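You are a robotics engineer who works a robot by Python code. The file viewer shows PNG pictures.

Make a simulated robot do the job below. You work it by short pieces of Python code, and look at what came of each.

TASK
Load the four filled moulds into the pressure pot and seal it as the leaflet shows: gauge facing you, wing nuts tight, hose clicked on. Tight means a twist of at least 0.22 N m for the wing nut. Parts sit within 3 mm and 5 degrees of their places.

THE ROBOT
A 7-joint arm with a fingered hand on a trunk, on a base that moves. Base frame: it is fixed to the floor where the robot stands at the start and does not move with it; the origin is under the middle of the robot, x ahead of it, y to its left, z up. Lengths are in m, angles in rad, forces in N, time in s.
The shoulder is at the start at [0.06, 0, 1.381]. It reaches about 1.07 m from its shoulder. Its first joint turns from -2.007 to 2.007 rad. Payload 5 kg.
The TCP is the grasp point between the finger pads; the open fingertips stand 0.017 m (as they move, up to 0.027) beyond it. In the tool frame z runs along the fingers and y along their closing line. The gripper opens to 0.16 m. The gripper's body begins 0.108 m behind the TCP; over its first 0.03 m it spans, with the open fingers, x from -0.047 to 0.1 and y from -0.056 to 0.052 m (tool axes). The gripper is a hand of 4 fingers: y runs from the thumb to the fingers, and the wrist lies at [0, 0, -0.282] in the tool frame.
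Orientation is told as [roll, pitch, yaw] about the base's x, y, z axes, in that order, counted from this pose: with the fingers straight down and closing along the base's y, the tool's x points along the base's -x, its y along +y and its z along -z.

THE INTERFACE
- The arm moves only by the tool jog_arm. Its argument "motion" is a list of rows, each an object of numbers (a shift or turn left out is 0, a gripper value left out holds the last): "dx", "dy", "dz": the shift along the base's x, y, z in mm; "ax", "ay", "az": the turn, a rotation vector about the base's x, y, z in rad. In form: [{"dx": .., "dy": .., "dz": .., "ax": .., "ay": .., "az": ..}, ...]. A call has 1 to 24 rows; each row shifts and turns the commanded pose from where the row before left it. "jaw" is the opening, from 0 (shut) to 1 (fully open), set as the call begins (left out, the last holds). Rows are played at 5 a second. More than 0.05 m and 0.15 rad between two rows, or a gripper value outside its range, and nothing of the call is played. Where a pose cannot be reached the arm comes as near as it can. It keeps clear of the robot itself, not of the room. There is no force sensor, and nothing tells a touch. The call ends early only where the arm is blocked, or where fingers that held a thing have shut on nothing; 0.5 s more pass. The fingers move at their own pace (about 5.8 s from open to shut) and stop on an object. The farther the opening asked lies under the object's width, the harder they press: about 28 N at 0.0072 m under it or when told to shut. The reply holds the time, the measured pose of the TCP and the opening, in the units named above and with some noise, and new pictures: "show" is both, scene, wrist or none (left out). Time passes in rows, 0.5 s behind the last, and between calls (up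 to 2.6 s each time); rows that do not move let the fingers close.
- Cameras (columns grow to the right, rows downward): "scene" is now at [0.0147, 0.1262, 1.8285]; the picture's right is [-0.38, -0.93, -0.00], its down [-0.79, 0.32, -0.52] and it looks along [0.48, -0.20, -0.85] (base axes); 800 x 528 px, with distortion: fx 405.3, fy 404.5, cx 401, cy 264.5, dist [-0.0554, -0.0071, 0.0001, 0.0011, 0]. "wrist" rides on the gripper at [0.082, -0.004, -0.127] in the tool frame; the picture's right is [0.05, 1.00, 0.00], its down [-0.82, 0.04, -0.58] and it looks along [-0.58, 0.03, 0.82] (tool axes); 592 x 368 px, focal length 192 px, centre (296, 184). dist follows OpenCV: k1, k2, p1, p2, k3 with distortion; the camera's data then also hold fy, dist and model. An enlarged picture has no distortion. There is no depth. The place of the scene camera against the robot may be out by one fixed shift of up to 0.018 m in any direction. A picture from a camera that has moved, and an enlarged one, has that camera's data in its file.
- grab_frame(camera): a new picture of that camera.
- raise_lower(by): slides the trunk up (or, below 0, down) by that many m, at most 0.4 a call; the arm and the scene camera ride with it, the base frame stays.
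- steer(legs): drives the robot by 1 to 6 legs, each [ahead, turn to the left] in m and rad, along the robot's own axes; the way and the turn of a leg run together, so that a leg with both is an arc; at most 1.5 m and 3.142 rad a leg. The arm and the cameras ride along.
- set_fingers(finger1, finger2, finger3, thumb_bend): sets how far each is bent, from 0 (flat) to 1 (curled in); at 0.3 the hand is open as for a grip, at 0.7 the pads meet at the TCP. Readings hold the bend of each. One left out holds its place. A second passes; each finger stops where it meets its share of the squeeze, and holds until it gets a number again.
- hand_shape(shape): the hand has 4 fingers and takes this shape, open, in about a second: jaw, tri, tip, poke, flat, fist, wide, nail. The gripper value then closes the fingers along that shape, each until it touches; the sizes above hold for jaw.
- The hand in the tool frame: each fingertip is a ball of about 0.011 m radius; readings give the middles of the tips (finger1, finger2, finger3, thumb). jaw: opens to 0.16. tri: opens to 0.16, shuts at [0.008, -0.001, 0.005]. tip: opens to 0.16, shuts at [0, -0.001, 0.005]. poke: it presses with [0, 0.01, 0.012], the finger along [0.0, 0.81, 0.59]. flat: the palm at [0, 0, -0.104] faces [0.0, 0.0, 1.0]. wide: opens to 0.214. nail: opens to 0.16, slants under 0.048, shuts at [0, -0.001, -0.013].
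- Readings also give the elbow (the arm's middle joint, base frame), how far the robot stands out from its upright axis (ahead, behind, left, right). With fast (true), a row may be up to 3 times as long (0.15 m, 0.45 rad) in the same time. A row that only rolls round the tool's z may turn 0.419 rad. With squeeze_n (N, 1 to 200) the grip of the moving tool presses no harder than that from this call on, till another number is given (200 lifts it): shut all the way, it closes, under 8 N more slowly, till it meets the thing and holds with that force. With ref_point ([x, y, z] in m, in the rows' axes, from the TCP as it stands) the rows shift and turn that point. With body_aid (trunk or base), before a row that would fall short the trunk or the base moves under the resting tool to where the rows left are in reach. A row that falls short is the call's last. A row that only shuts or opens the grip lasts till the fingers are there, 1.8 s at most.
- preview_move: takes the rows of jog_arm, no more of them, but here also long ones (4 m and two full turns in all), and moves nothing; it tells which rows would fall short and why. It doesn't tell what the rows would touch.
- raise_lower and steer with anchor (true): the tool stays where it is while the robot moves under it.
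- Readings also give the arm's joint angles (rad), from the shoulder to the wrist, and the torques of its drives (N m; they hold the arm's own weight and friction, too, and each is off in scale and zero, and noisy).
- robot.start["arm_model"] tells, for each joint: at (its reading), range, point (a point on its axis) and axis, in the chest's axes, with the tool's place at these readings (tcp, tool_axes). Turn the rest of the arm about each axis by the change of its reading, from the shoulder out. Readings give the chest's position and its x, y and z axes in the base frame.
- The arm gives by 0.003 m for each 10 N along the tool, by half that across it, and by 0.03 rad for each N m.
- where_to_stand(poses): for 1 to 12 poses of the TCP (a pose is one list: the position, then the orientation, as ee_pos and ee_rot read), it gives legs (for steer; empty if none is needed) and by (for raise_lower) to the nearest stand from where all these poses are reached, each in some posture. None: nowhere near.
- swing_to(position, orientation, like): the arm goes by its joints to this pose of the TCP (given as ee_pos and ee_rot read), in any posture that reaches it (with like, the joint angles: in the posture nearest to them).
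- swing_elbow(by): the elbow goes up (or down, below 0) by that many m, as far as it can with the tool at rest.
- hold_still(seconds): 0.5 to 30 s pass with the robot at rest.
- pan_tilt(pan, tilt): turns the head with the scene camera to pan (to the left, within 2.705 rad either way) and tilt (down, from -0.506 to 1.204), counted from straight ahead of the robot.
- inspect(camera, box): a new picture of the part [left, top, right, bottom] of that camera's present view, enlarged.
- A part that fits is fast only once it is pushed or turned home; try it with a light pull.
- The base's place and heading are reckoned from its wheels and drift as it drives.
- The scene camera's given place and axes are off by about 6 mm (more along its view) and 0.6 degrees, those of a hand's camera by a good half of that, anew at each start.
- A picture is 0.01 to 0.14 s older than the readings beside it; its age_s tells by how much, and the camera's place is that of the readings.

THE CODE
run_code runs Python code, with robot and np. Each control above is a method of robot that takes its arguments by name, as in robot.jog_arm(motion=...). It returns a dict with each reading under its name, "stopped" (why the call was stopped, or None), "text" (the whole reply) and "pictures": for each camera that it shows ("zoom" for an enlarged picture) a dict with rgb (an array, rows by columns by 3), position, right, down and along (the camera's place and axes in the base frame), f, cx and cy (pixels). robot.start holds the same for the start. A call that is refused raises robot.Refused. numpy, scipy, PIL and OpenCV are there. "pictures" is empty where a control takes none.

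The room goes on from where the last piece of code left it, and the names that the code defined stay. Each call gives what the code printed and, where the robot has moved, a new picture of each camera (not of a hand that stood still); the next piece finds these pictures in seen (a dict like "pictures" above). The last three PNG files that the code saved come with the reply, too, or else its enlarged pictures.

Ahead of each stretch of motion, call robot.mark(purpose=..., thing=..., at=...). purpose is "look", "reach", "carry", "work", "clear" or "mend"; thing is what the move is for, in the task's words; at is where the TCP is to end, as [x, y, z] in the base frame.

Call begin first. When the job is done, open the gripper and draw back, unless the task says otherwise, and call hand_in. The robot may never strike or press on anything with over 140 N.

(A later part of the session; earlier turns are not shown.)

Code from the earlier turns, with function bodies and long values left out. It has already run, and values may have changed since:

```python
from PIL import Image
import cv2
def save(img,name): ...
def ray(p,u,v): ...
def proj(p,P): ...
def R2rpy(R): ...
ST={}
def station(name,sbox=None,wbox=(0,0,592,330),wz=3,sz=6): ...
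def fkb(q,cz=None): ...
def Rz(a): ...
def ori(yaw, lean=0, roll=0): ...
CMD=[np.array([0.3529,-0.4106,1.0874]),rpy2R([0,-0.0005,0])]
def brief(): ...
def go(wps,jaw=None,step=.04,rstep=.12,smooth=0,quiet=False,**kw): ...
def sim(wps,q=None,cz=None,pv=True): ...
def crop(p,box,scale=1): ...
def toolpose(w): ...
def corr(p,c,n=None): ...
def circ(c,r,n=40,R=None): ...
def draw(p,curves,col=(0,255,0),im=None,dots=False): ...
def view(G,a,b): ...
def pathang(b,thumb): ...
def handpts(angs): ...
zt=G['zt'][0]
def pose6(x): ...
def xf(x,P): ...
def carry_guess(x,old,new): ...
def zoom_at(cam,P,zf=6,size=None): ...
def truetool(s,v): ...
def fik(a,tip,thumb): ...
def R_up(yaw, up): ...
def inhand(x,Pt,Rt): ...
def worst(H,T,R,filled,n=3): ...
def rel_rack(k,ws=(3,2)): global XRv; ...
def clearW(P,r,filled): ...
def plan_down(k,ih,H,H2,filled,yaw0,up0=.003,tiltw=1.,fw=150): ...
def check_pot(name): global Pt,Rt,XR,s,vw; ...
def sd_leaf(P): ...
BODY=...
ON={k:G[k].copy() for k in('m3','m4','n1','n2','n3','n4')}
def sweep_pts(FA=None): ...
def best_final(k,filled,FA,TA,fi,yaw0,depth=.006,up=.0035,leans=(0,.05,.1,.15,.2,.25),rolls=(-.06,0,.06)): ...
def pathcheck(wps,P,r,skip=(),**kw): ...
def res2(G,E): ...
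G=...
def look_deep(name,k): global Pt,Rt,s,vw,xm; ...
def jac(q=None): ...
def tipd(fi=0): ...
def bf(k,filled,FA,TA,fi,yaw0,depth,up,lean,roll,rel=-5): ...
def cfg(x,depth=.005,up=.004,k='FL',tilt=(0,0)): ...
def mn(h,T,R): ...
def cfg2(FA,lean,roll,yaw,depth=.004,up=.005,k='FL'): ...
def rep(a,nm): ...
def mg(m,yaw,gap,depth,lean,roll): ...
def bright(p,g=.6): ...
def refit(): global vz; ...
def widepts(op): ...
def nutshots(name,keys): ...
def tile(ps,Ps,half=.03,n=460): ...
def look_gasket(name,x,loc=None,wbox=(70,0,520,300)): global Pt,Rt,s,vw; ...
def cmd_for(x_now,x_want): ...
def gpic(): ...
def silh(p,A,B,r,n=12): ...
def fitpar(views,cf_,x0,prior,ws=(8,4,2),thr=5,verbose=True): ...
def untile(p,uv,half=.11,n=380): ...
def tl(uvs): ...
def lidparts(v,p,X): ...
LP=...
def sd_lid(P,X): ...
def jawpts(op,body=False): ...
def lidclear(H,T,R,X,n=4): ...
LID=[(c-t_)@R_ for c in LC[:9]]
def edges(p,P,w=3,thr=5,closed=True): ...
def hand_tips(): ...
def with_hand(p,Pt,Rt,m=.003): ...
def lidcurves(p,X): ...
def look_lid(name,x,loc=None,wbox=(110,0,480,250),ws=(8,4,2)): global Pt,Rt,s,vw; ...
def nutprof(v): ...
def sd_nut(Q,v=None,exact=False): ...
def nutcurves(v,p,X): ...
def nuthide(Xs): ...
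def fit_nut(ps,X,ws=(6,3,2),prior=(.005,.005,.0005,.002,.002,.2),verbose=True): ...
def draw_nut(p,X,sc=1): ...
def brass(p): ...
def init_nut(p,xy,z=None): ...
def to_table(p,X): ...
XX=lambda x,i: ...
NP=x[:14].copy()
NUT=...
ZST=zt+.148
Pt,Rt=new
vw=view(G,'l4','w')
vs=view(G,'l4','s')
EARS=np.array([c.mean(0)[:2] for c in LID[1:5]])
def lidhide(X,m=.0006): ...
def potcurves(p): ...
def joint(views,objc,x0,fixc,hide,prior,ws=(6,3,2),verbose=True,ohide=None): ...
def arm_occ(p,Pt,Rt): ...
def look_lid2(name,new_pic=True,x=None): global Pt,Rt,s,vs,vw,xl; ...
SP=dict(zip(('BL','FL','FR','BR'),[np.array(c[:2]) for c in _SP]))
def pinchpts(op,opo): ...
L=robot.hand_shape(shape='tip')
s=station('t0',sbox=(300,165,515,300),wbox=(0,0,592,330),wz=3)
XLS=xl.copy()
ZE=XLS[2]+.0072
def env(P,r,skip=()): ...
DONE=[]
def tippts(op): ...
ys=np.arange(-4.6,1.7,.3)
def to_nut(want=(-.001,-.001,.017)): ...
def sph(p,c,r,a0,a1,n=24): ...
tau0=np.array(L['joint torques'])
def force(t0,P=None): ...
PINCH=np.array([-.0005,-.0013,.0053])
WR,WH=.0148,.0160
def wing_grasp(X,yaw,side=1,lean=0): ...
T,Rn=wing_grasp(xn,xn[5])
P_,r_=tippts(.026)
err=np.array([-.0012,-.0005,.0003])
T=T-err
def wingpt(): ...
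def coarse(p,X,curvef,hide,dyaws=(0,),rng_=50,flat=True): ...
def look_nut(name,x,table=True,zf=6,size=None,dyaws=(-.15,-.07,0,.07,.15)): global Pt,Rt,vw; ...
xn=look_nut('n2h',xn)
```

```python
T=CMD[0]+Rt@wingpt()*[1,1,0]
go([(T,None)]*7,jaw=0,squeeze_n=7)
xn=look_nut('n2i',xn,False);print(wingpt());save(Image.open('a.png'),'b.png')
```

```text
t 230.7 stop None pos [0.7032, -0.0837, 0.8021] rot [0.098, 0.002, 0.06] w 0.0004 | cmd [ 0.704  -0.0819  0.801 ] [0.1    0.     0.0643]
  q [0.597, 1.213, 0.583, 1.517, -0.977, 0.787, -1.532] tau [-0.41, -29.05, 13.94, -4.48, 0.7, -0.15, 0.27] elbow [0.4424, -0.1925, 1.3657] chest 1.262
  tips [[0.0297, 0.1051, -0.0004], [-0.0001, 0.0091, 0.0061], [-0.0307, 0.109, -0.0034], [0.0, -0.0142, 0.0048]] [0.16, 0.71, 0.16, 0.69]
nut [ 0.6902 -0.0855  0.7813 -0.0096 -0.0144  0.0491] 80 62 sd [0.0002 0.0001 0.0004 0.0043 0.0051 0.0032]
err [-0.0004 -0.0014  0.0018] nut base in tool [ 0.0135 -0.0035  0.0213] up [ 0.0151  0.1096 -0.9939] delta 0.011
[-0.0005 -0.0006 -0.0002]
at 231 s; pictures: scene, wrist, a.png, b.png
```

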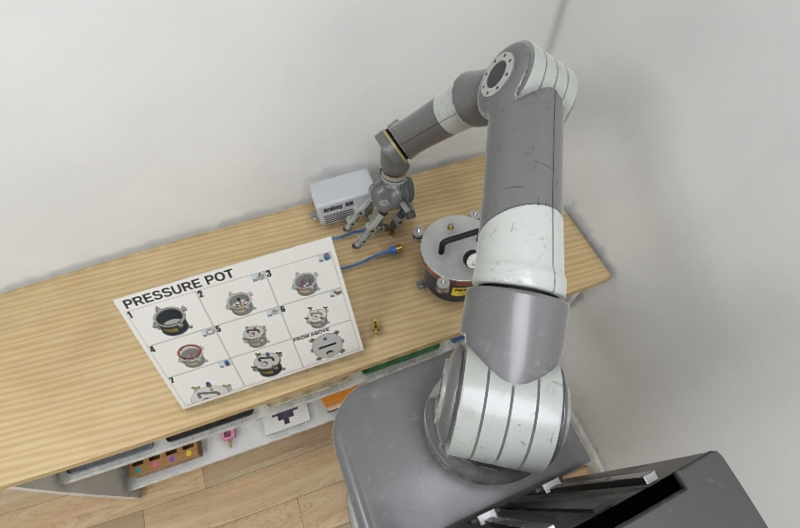

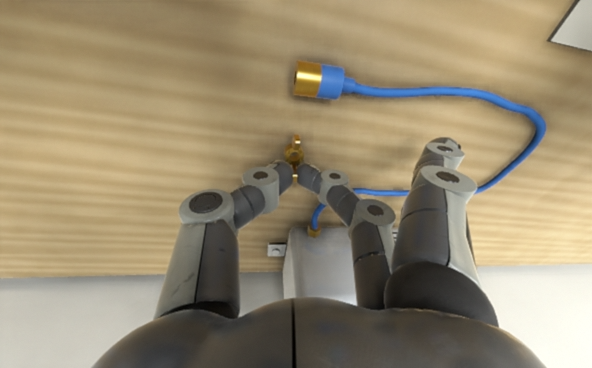

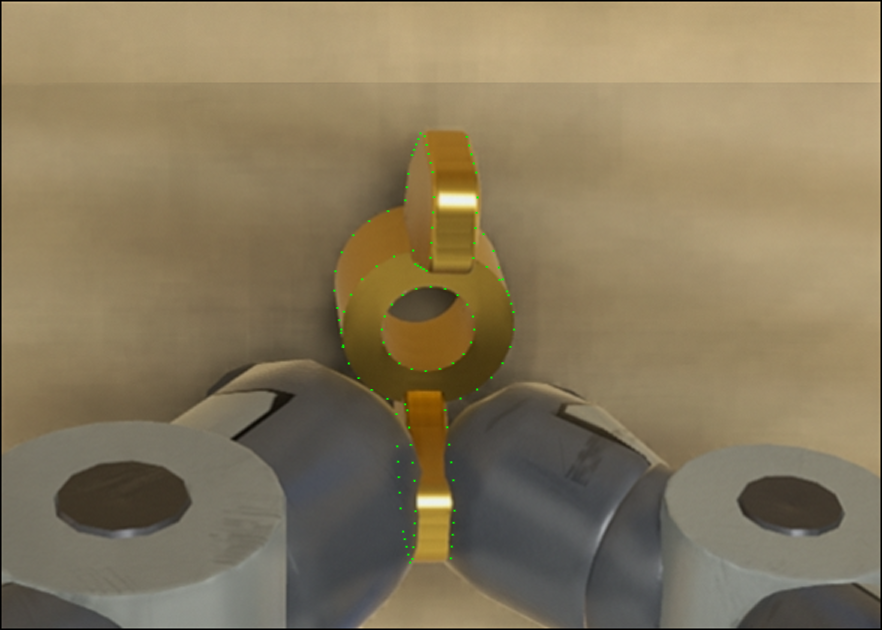

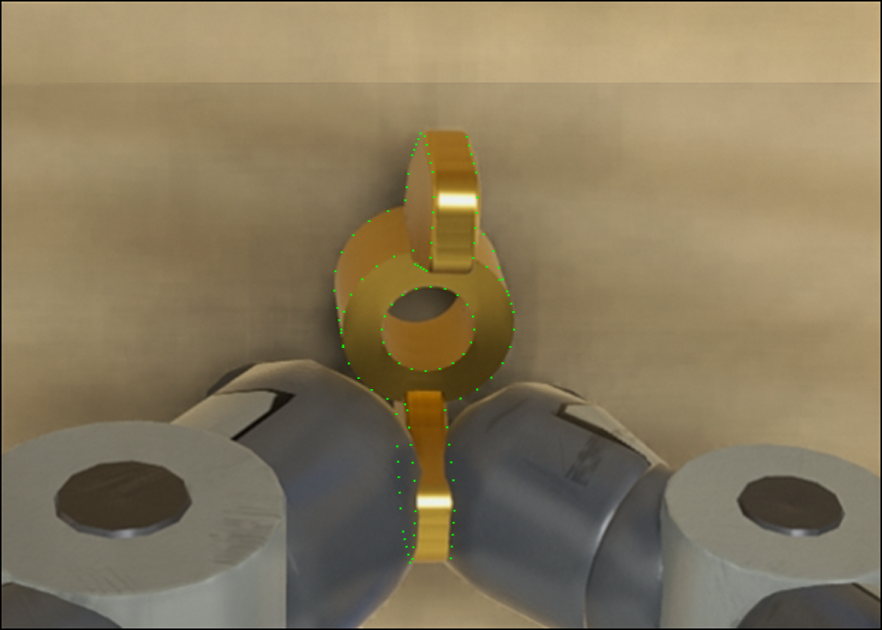

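```python
robot.mark(purpose='carry',thing='wing nut',at=[*SP['BL'],ZST+.02])
go([(CMD[0]+[0,0,.004],None),(CMD[0]+[.002,0,.014],None)],step=.005)
xn=look_nut('n2j',None,False);print(wingpt())
```

```text
t 231.8 stop None pos [0.7056, -0.0824, 0.8164] rot [0.099, 0.0, 0.063] w 0.0004 | cmd [ 0.706  -0.0819  0.815 ] [0.1    0.     0.0643]
  q [0.6, 1.189, 0.593, 1.524, -0.969, 0.805, -1.545] tau [-0.27, -28.76, 13.83, -4.4, 0.82, -0.08, 0.22] elbow [0.4396, -0.1913, 1.3763] chest 1.262
  tips [[0.0297, 0.1051, -0.0004], [-0.0001, 0.0091, 0.0061], [-0.0299, 0.0974, 0.0027], [0.0, -0.0142, 0.0048]] [0.16, 0.71, 0.24, 0.69]
nut [ 0.6931 -0.0834  0.7943 -0.0117 -0.0193  0.0449] 79 60 sd [0.0002 0.0001 0.0003 0.0041 0.004  0.0023]
err [0.0002 0.0007 0.0013] nut base in tool [ 0.0132 -0.0035  0.0218] up [ 0.0188  0.1101 -0.9937] delta 0.017
[-0.0008 -0.0007  0.0003]
at 232 s; pictures: scene, wrist, a.png
```

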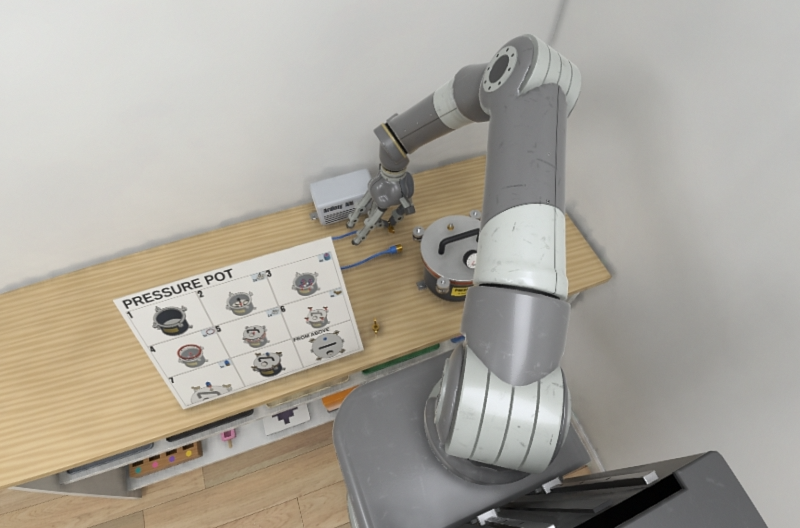

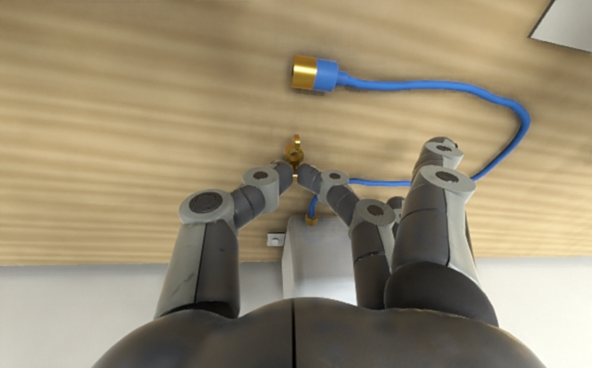

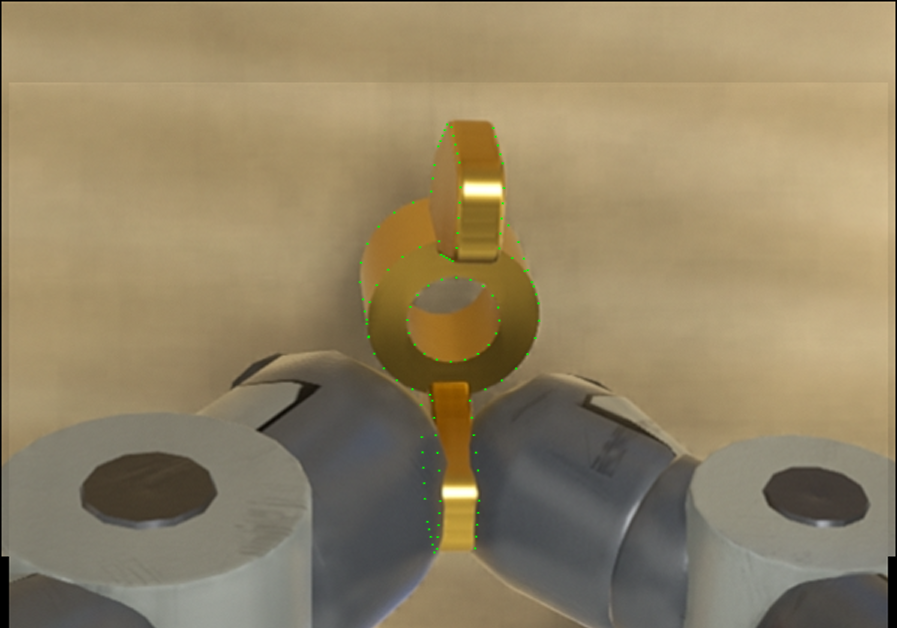

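```python
def tippts(op):
    b=.7-op/.4;Ps=[];rs=[]
    for a in(fik([-45,5,3],[.125,-.015],False),fik([-38,12,8],[.097,.003],False)):
        P,r,lab=handpts([a,pathang(b,False),a,pathang(b,True)]);Ps.append(P);rs.append(r)
    return np.vstack(Ps+[BODY[:,:3]]),np.concatenate(rs+[BODY[:,3]])
ON.pop('n2',None);NUT0=dict(NUT);NUT.pop('n2',None)
ihn=inhand(xn,Pt,Rt)
def nut_pose(c,z,yaw,ih=None):
    ih=ih or ihn;R=R_up(yaw,ih[1][:2]);return np.r_[c,z]-R@ih[0],R
P_,r_=tippts(0);print('  ',ys.round(1).tolist())
for k,c in SP.items():
  for h in(0,.01): print(k,h,[env(P_@nut_pose(c,ZE+h,y)[1].T+nut_pose(c,ZE+h,y)[0],r_,('pot','ear'+k,'stud'+k))[0][0] for y in ys])
T,R=nut_pose(SP['BL'],ZST+.012,1.2)
wps=[(CMD[0]+[.004,0,.04],None,.015),([.70,-.085,.94],R_up(.3,ihn[1][:2])),([.665,-.09,.985],R_up(.65,ihn[1][:2])),(T+[.008,0,.022],R),(T,R,.008)]
pathcheck(wps,P_,r_,step=.025,rstep=.13,smooth=2);sim(wps+[nut_pose(SP['BL'],ZE+.005,y) for y in(0,-1.5,-3)],pv=False)
```

```text
[-4.6, -4.3, -4.0, -3.7, -3.4, -3.1, -2.8, -2.5, -2.2, -1.9, -1.6, -1.3, -1.0, -0.7, -0.4, -0.1, 0.2, 0.5, 0.8, 1.1, 1.4]
BL 0 [-3, -14, -7, -7, -9, 19, 24, 35, 30, 19, 10, 11, 21, 28, 30, 37, 47, 57, 57, 36, 13]
BL 0.01 [1, -11, -5, -6, -8, 19, 28, 41, 33, 23, 17, 18, 26, 35, 37, 43, 52, 61, 61, 38, 16]
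FL 0 [36, 50, 48, 29, 4, -8, -1, -14, -9, -16, 0, 11, 23, 15, 6, 1, 6, 17, 10, 11, 23]
FL 0.01 [40, 53, 49, 32, 7, -4, 5, -16, -3, -12, 4, 15, 23, 17, 11, 8, 12, 22, 16, 18, 28]
FR 0 [9, 15, 7, 1, 8, 20, 31, 42, 48, 26, 5, -7, -13, -5, -16, 4, -1, 10, 21, 24, 14]
FR 0.01 [16, 19, 11, 8, 14, 24, 34, 44, 51, 28, 8, -4, -15, 3, -15, 5, 2, 14, 23, 27, 19]
BR 0 [4, 19, 38, 34, 29, 29, 25, 14, 9, 16, 30, 45, 58, 54, 33, 16, 14, -8, -13, -9, -7]
BR 0.01 [8, 23, 39, 39, 36, 36, 28, 20, 16, 23, 35, 48, 60, 58, 37, 22, 19, -6, -10, -12, -4]
19 [(11, 'earBL', 0), (16, 'table', 0), (19, 'studBL', 18), (24, 'hose', 0), (31, 'comp', 1), (31, 'pot', 0)]
[ 0.71   -0.0819  0.855 ] q [ 0.62  1.13  0.63  1.54 -0.95  0.87 -1.58] err 0.0000 elbow [ 0.429 -0.191  1.4  ]
[ 0.7   -0.085  0.94 ] q [ 0.68  1.    0.73  1.58 -0.95  1.06 -1.9 ] err 0.0000 elbow [ 0.401 -0.195  1.447]
[ 0.665 -0.09   0.985] q [ 0.77  0.9   0.81  1.68 -0.98  1.14 -2.24] err 0.0000 elbow [ 0.37  -0.202  1.481]
[ 0.5954 -0.1033  0.9841] q [ 0.9   0.83  0.88  1.9  -1.08  1.1  -2.67] err 0.0000 elbow [ 0.332 -0.218  1.505]
[ 0.5874 -0.1033  0.9621] q [ 0.89  0.86  0.86  1.93 -1.1   1.05 -2.63] err 0.0000 elbow [ 0.337 -0.222  1.496]
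[ 0.5971 -0.1153  0.9419] q [ 0.87  0.82  0.71  1.94 -0.86  0.8  -1.56] err 0.0000 elbow [ 0.335 -0.215  1.505]
[ 0.5856 -0.1299  0.9419] q [ 0.6   0.63  0.33  2.1  -0.48  0.43 -0.17] err 0.0000 elbow [ 0.34  -0.134  1.553]
[ 0.5701 -0.1194  0.9419] q [ 0.02  0.6  -0.21  2.12 -0.06  0.44  1.08] err 0.0000 elbow [ 0.37  -0.012  1.56 ]
at 232 s; pictures: none, as the robot has not moved
```

```python
go(wps,step=.025,rstep=.13,smooth=2)
def topcurves(p):
    c=lidparts(LP,p,XLS);cs=[xf(XLS,a) for a in LID[:1]+LID[5:]]+c[:6]
    for k,q in SP.items():
        if k not in DONE: cs+=[circ([*q,ZST],.003,16)]+silh(p,[*q,ZE+.002],[*q,ZST-.002],.0039,8)
    return cs
def look_stud(name,k,x=None,scene=False,dyaws=(-.07,0,.07),prior=(.005,.005,.003,.2,.2,.3),size=(190,125),show=True):
    global vw,vs,Pt,Rt,xn,s
    ref=robot.grab_frame(camera='wrist')['pictures']['wrist'];new=toolpose(ref)
    x=carry_guess(xn,(Pt,Rt),new) if x is None else np.array(x,float)
    u,v=proj(corr(ref,G['cw']),np.r_[SP[k],ZE+.01])[0];s=station(name,wbox=(u-size[0]/2,max(0,v-size[1]*.55),u+size[0]/2,v+size[1]*.45),wz=6)
    vw=with_hand(view(G,name,'w'),*new,.0005);x=coarse(vw,x,lambda p,x:nutcurves(NP,p,x),lambda x:nuthide([x]),dyaws,30);V=[vw]
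    if scene: V.append(arm_occ(zoom_at('scene',[*SP[k],ZE]),*new))
    x,V=joint(V,lambda p,x:nutcurves(NP,p,x),x,topcurves,lambda x:nuthide([x]),prior,ws=(14,8,4,2),verbose=show);vw=V[0];xn=x;Pt,Rt=truetool(s,vw);s.update(xn=xn,T=(Pt,Rt),v=vw);R_=Rt.T@pose6(x)[1]
    print('err',Pt-CMD[0],'nut off (mm) vs stud top',((x[:3]-[*SP[k],ZST])*1000).round(2),'above ear %.2f'%((x[2]-ZE)*1000),'tilt',x[3:5],'yaw %.3f'%x[5],'\n in tool',Rt.T@(x[:3]-Pt),'up',R_[:,2],'delta',round((R2rpy(Rt)[2]-x[5]+np.pi/2)%np.pi-np.pi/2,3))
    ims=[]
    for v in V:
        P=np.vstack(topcurves(v));v2=draw_nut(v,x);v2['rgb']=draw(v2,[P[~nuthide([x])(v,P)]],(255,0,0),dots=True);ims.append(v2)
    save(ims[0]['rgb'],'a.png')
    z=ims[1] if scene else zoom_at('scene',[*SP[k],ZE]);save(tile([z],[[*SP[k],ZE+.015]],.05,600),'b.png')
look_stud('n2k','BL')
```

```text
t 235.9 stop None pos [0.5864, -0.1028, 0.9627] rot [0.112, 0.02, 1.194] w 0.0003 | cmd [ 0.5874 -0.1033  0.9621] [0.1103 0.0188 1.201 ]
  q [0.895, 0.848, 0.86, 1.932, -1.098, 1.049, -2.623] tau [-0.23, -22.65, 14.53, -4.36, 0.76, 0.12, 0.17] elbow [0.3353, -0.2208, 1.496] chest 1.2604
  tips [[0.0297, 0.1051, -0.0004], [-0.0001, 0.0091, 0.0061], [-0.0299, 0.0974, 0.0027], [0.0, -0.0142, 0.0048]] [0.16, 0.71, 0.24, 0.69]
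joint n [(89, 52)] inl 102 sd [0.0001 0.0002 0.0004 0.0043 0.0044 0.0027] cams [ 0.     -0.0008  0.0018 -0.     -0.0053 -0.006 ]
err [-0.0009 -0.0018  0.0023] nut off (mm) vs stud top [-0.87 -1.81 14.37] above ear 27.49 tilt [-0.0001 -0.0084] yaw 1.167 
 in tool [ 0.0132 -0.0036  0.0218] up [ 0.0229  0.1125 -0.9934] delta 0.021
at 236 s; pictures: scene, wrist, a.png, b.png
```

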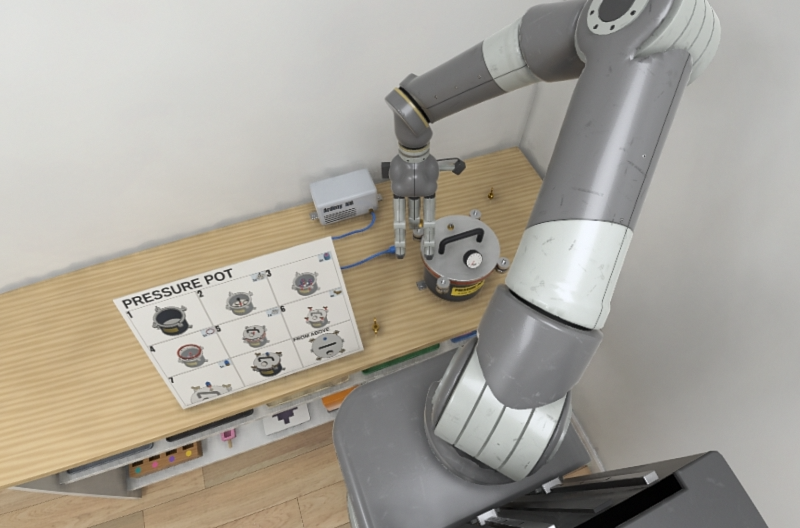

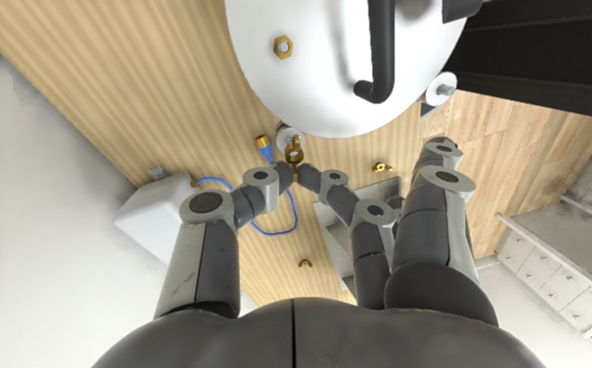

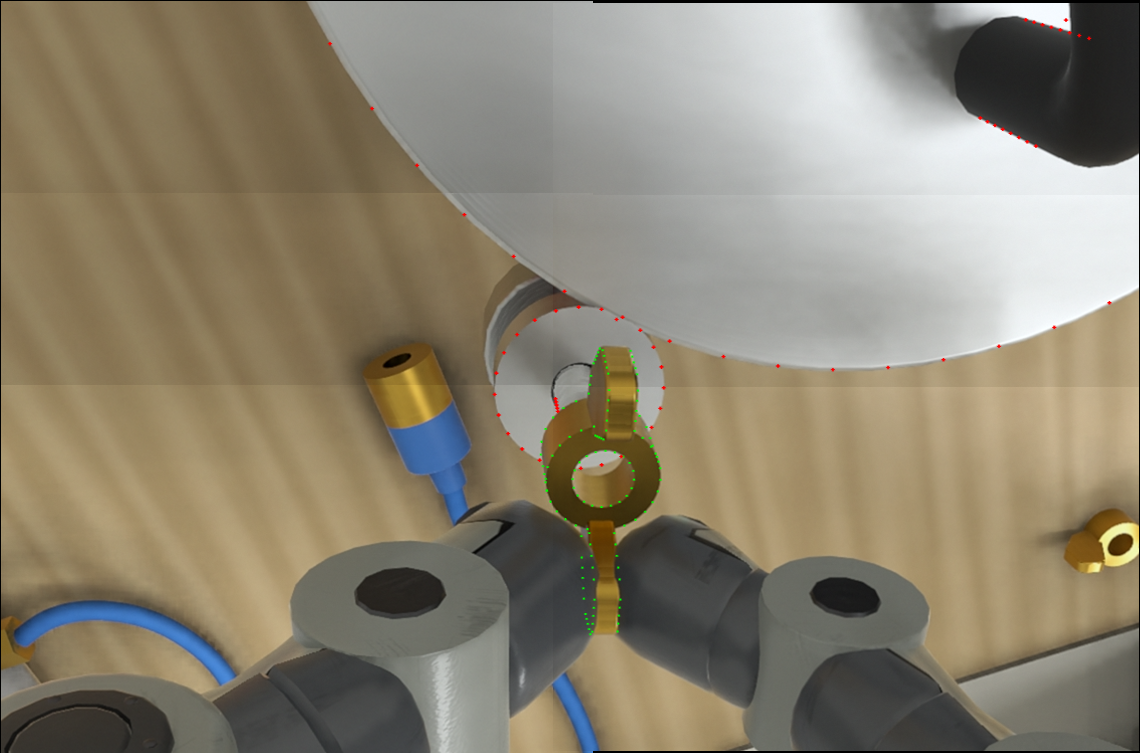

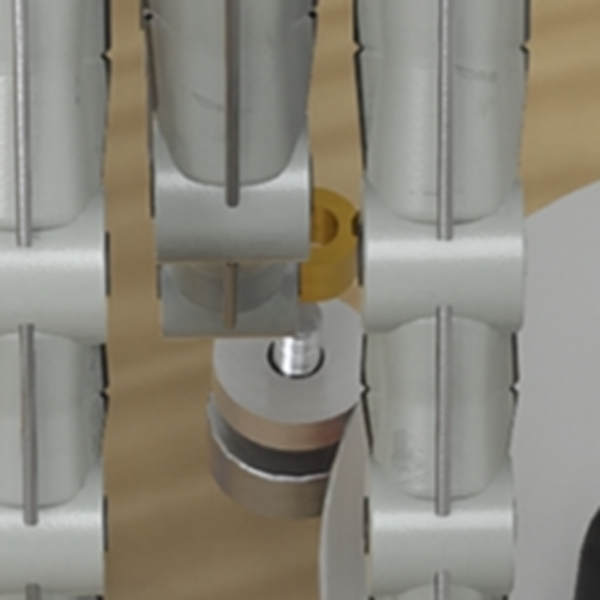

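```python
def arm_occ(p,Pt,Rt,m=.001):
    pts=fkb(L['joint angles'])[2];P,r,_=hand_tips();A=np.vstack([np.linspace(pts[1],pts[3],14)])
    return dict(p,occ=(np.vstack([P[:72]@Rt.T+Pt,BODY[:,:3]@Rt.T+Pt,A]),np.r_[r[:72]+m,BODY[:,3],np.full(len(A),.055)]))
def topcurves(p):
    c=lidparts(LP,p,XLS);cs=[xf(XLS,circ([0,0,.0066],.0915,120))]+[xf(XLS,circ([*e,.0072],.014,36)) for e in EARS]+c[:6]
    for k,q in SP.items():
        if k not in DONE: cs+=[circ([*q,ZST],.003,16)]+silh(p,[*q,ZE+.002],[*q,ZST-.002],.0039,8)
    return cs
look_stud('n2k','BL',scene=True,size=(280,180))
```

```text
joint n [(93, 110), (23, 211)] inl 318 sd [0.0001 0.0001 0.0001 0.0045 0.0034 0.0028] cams [ 0.0012 -0.0018  0.0006  0.0062  0.0006 -0.0029  0.0001 -0.0002  0.0001  0.     -0.     -0.0003]
err [-0.0007 -0.0019  0.0016] nut off (mm) vs stud top [-0.79 -1.47 12.83] above ear 25.95 tilt [-0.0006  0.0013] yaw 1.172 
 in tool [ 0.0129 -0.0035  0.0225] up [ 0.0152  0.1114 -0.9937] delta 0.019
at 236 s; pictures: a.png, b.png
```

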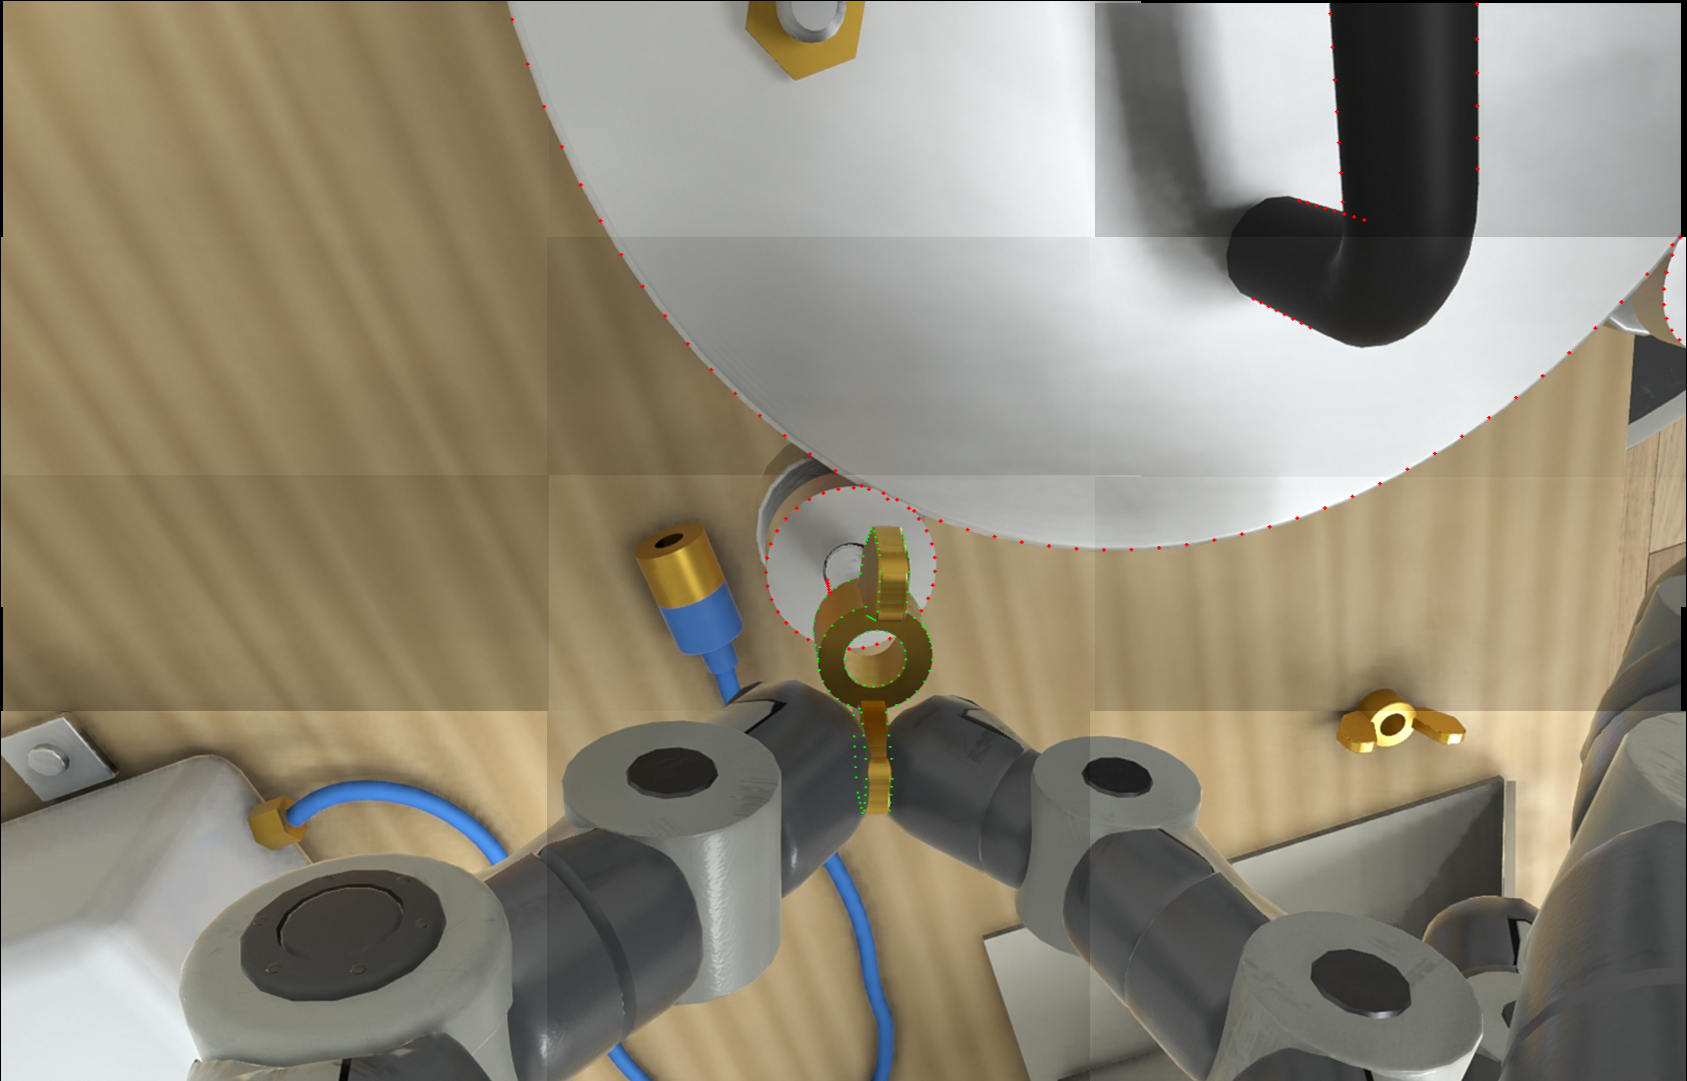

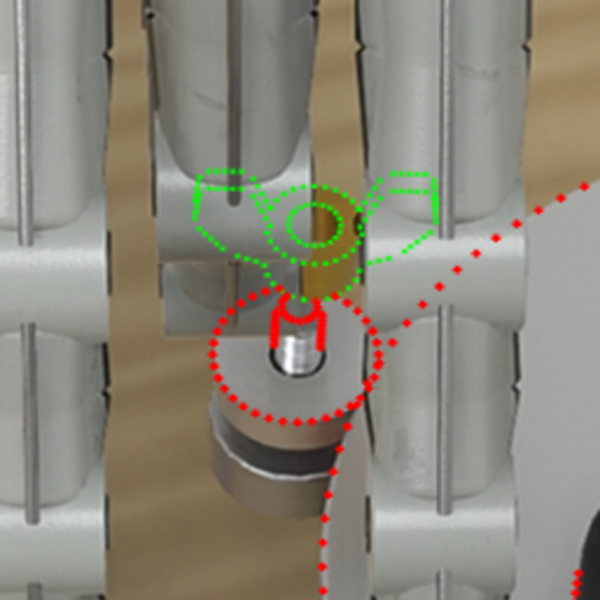

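```python
def to_stud(k,h): return CMD[0]+np.r_[SP[k],ZST+h]-xn[:3]
T=to_stud('BL',.0015);go([(T+[0,0,.004],None,.004),(T,None)],step=.002)
look_stud('n2l','BL',scene=True,size=(280,180))
```

```text
t 237.2 stop None pos [0.5871, -0.1029, 0.9542] rot [0.112, 0.02, 1.194] w 0.0003 | cmd [ 0.5882 -0.1018  0.9507] [0.1103 0.0188 1.201 ]
  q [0.881, 0.866, 0.845, 1.929, -1.108, 1.033, -2.606] tau [-0.05, -22.65, 14.63, -4.09, 0.56, 0.07, 0.33] elbow [0.3425, -0.2221, 1.4918] chest 1.2604
  tips [[0.0297, 0.1051, -0.0004], [-0.0001, 0.0091, 0.0061], [-0.0299, 0.0974, 0.0027], [0.0, -0.0142, 0.0048]] [0.16, 0.71, 0.24, 0.69]
joint n [(85, 93), (18, 185)] inl 294 sd [0.0001 0.0001 0.0001 0.0054 0.0041 0.0026] cams [-0.0011 -0.0033 -0.0002  0.0072 -0.0017 -0.0044  0.0003 -0.0001 -0.0001  0.     -0.0001 -0.0005]
err [-0.0002 -0.0021  0.0032] nut off (mm) vs stud top [ 0.53 -0.1   3.18] above ear 16.30 tilt [0.0053 0.0023] yaw 1.178 
 in tool [ 0.0129 -0.0035  0.0224] up [ 0.0159  0.1048 -0.9944] delta 0.01
at 237 s; pictures: scene, wrist, a.png, b.png
```

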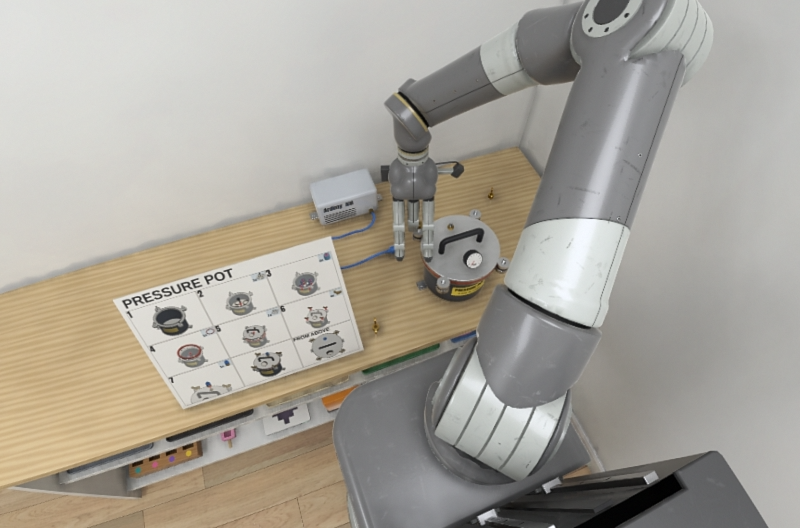

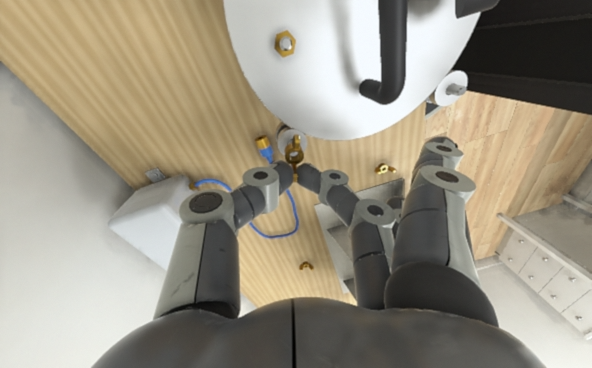

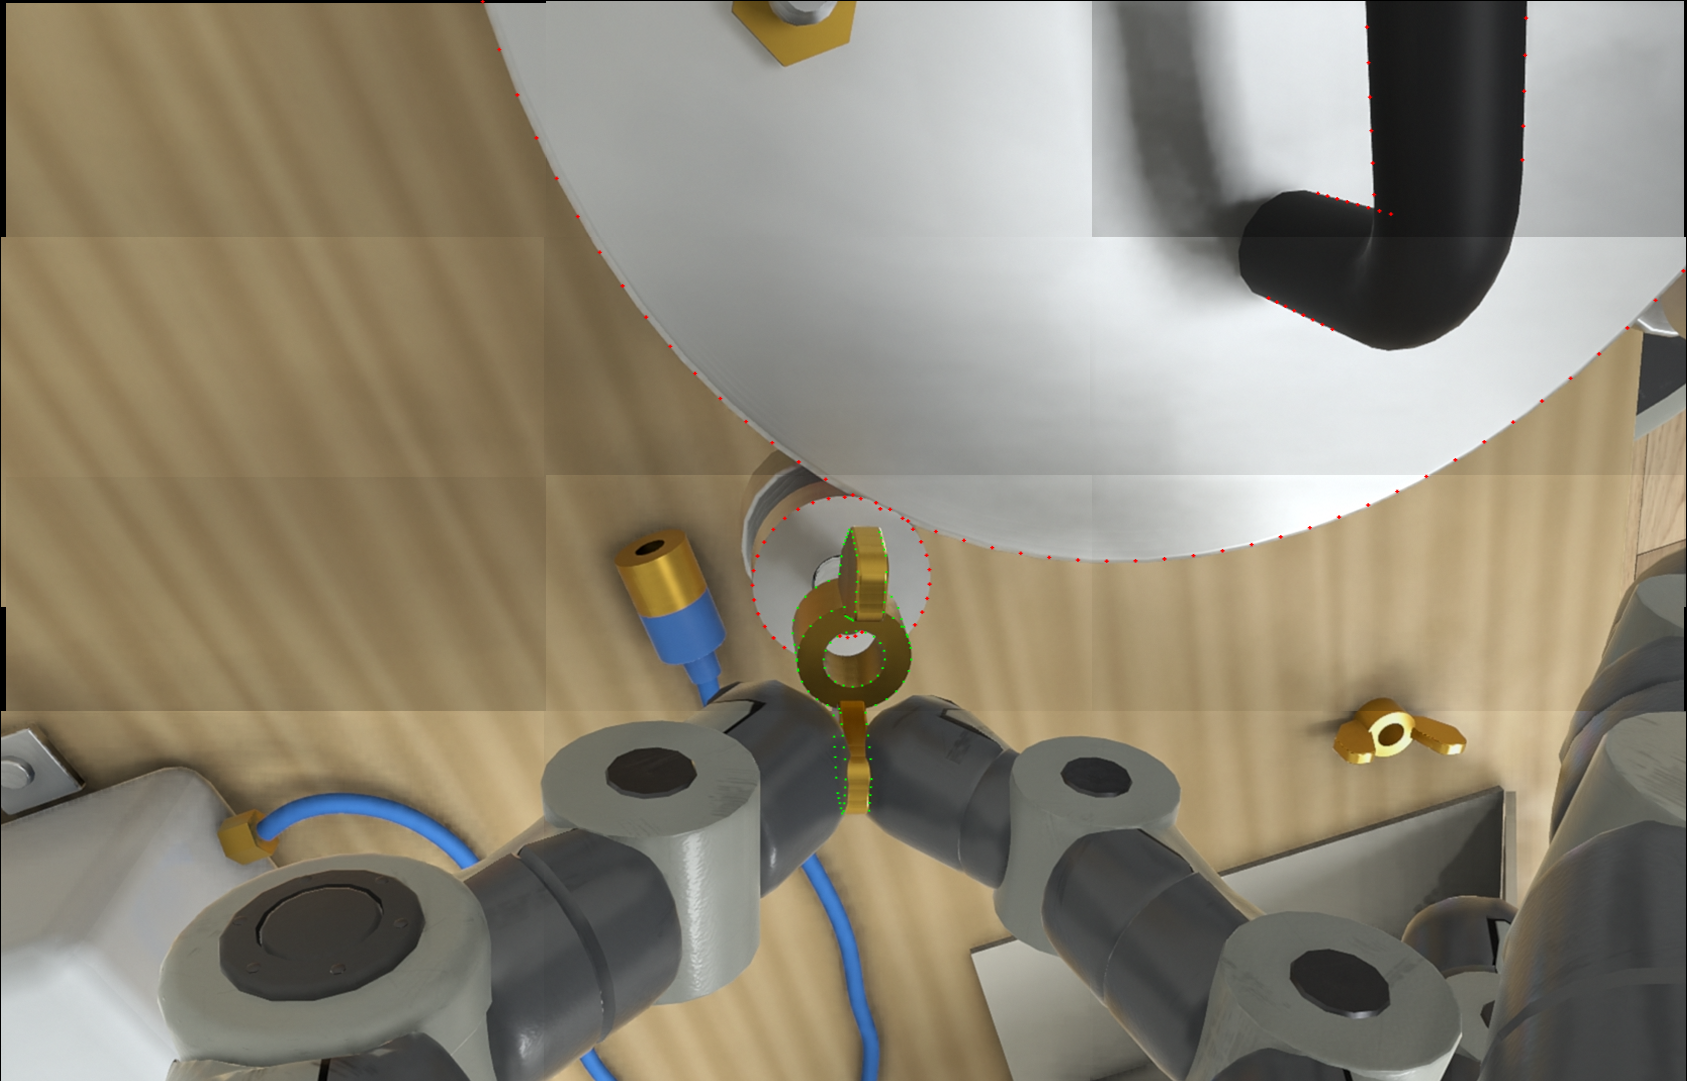

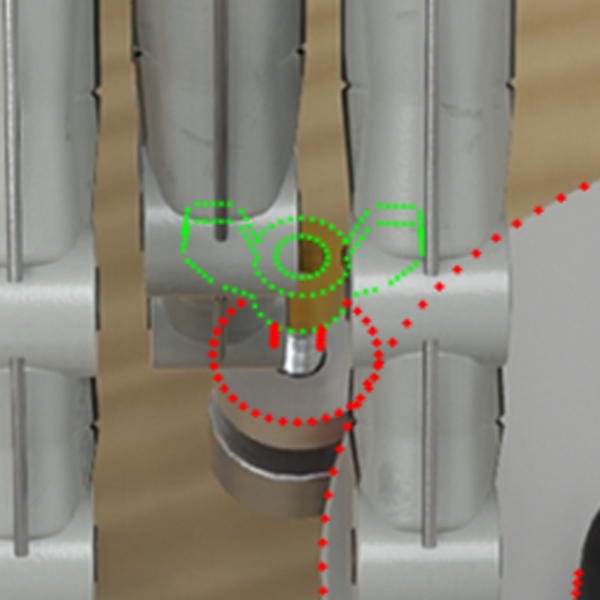

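```python
import inspect as I
look_stud('bl_a','BL',scene=True,size=(280,180)); brief(); print(ihn)
w=robot.grab_frame(camera='scene')['pictures']['scene'];save(w['rgb'],'c.png')
```

```text
joint n [(88, 92), (18, 187)] inl 293 sd [0.0001 0.0001 0.0001 0.0052 0.004  0.0026] cams [-0.0012 -0.0033 -0.0002  0.0073 -0.0018 -0.0043  0.0003 -0.0001 -0.      0.     -0.0001 -0.0005]
err [-0.0002 -0.0021  0.0033] nut off (mm) vs stud top [ 0.52 -0.08  3.2 ] above ear 16.33 tilt [0.006  0.0026] yaw 1.178 
 in tool [ 0.0129 -0.0035  0.0224] up [ 0.0162  0.1042 -0.9944] delta 0.01
t 237.2 stop None pos [0.5871, -0.1029, 0.9542] rot [0.112, 0.02, 1.194] w 0.0003 | cmd [ 0.5882 -0.1018  0.9507] [0.1103 0.0188 1.201 ]
  q [0.881, 0.866, 0.845, 1.929, -1.108, 1.033, -2.606] tau [-0.05, -22.65, 14.63, -4.09, 0.56, 0.07, 0.33] elbow [0.3425, -0.2221, 1.4918] chest 1.2604
  tips [[0.0297, 0.1051, -0.0004], [-0.0001, 0.0091, 0.0061], [-0.0299, 0.0974, 0.0027], [0.0, -0.0142, 0.0048]] [0.16, 0.71, 0.24, 0.69]
(array([ 0.0132, -0.0035,  0.0218]), array([ 0.0188,  0.1101, -0.9937]))
at 237 s; pictures: a.png, b.png, c.png
```

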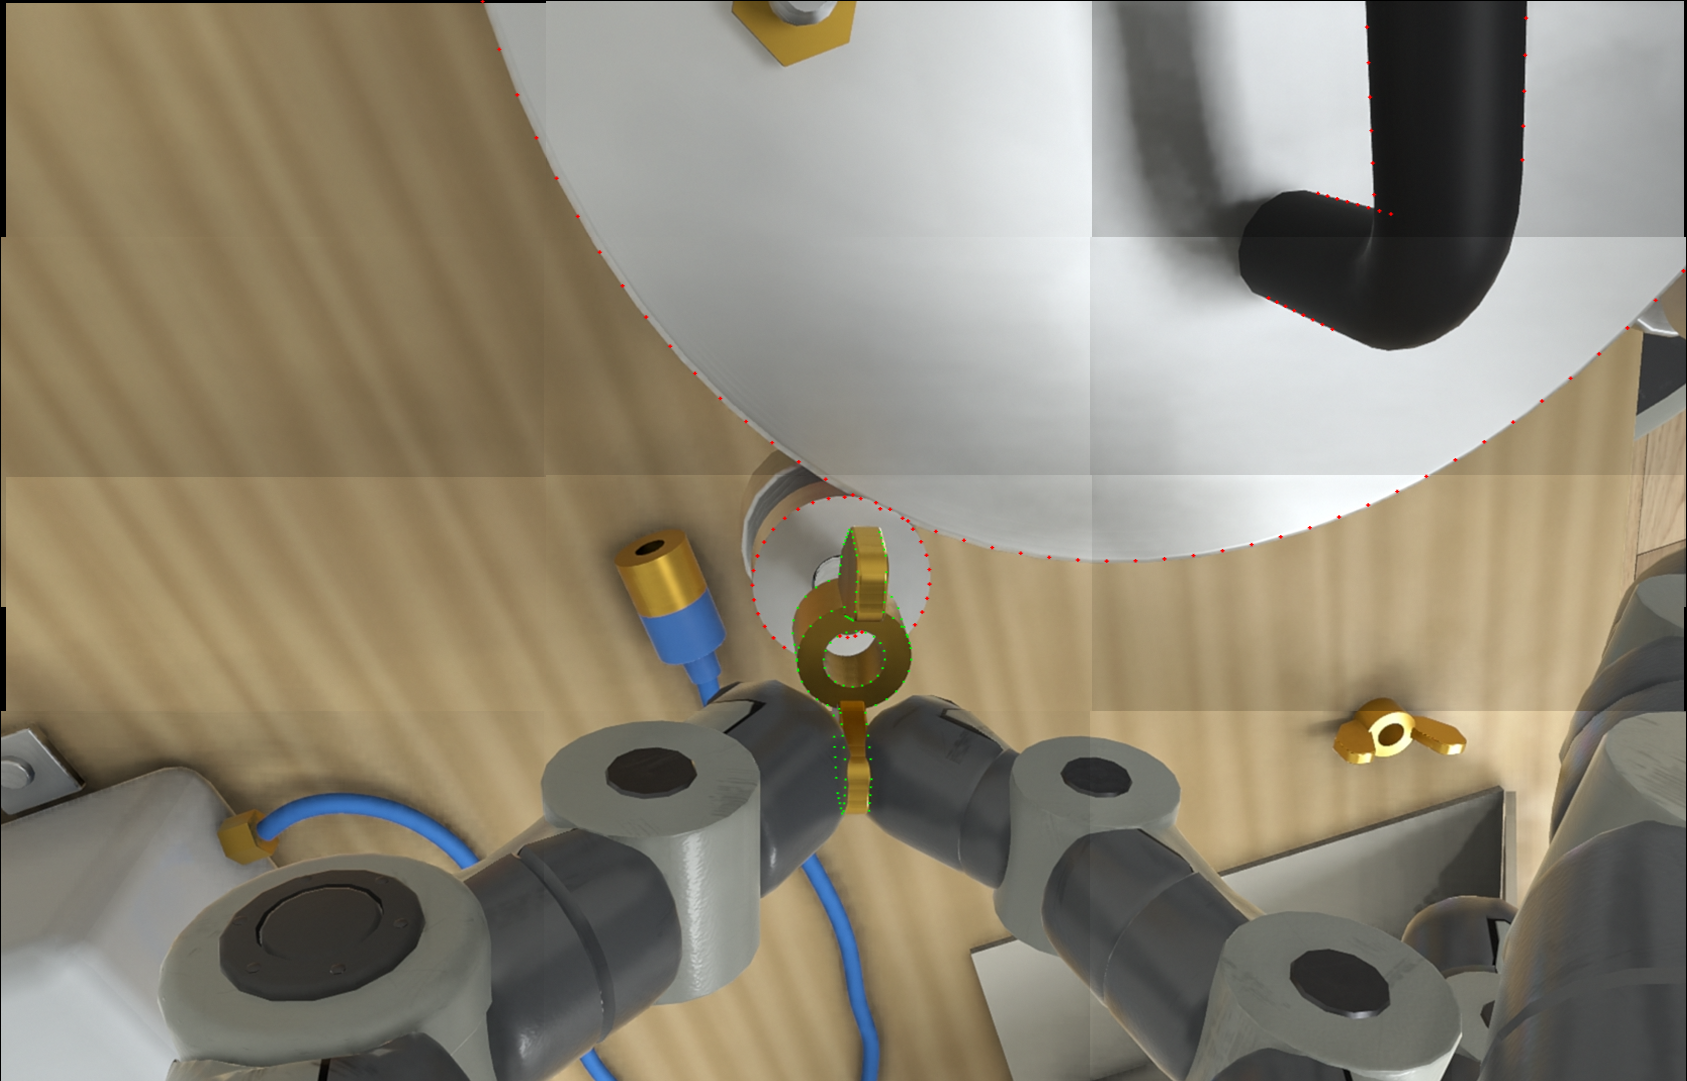

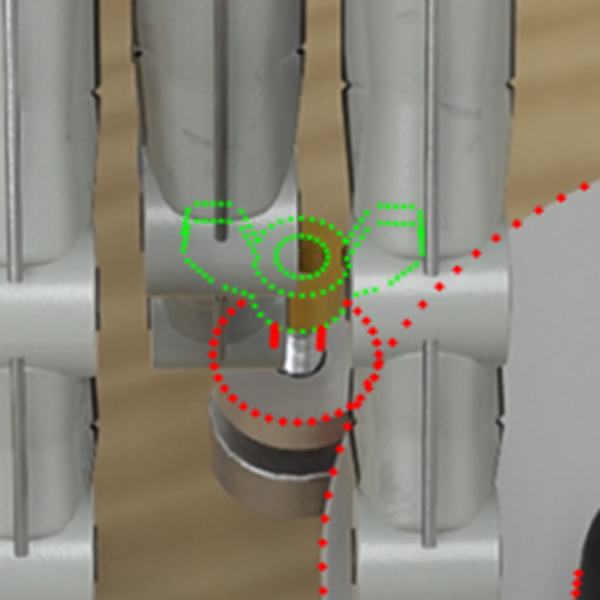

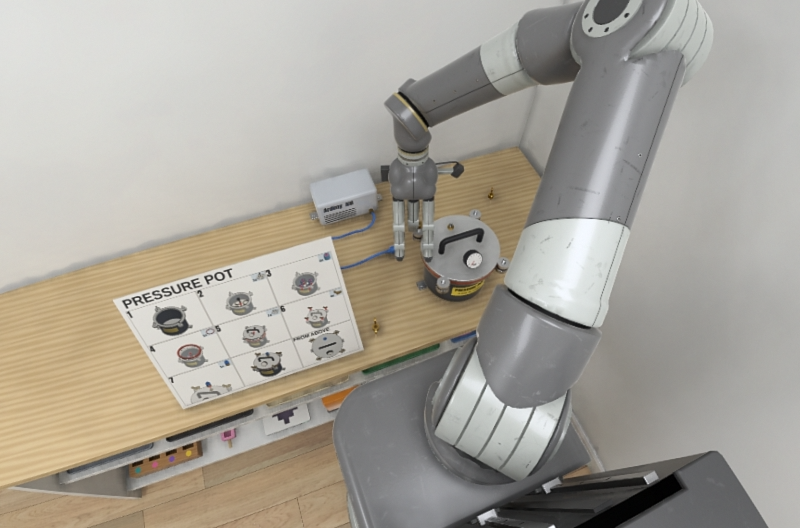

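```python
tau0=np.array([-0.1,-22.65,14.6,-4.15,0.6,0.09,0.24])
T=to_stud('BL',-.002)
robot.mark(purpose='carry',thing='wing nut',at=T.tolist())
go([(T+[0,0,.0035],None,.002),(T,None,.0015)])
print(force(tau0))
look_stud('bl_b','BL',scene=True,size=(280,180))
```

```text
t 238.4 stop None pos [0.5874, -0.1029, 0.9466] rot [0.112, 0.02, 1.194] w 0.0003 | cmd [ 0.5876 -0.1017  0.9455] [0.1103 0.0188 1.201 ]
  q [0.878, 0.876, 0.834, 1.929, -1.115, 1.021, -2.597] tau [-0.08, -22.66, 15.05, -4.2, 0.52, 0.01, 0.3] elbow [0.3433, -0.2242, 1.4877] chest 1.2604
  tips [[0.0297, 0.1051, -0.0004], [-0.0001, 0.0091, 0.0061], [-0.0299, 0.0974, 0.0027], [0.0, -0.0142, 0.0048]] [0.16, 0.71, 0.24, 0.69]
[-0.4 -0.  -0.2]
joint n [(83, 98), (18, 190)] inl 300 sd [0.0001 0.0001 0.0001 0.005  0.0041 0.0029] cams [-0.0003 -0.002   0.0002  0.0022 -0.0018 -0.0055  0.0001 -0.0001  0.      0.     -0.     -0.0006]
err [-0.0008 -0.0025  0.0015] nut off (mm) vs stud top [-0.67 -0.53 -3.7 ] above ear 9.43 tilt [0.0049 0.0033] yaw 1.179 
 in tool [ 0.0129 -0.0035  0.0224] up [ 0.0207  0.1047 -0.9943] delta 0.01
at 238 s; pictures: scene, wrist, a.png, b.png
```

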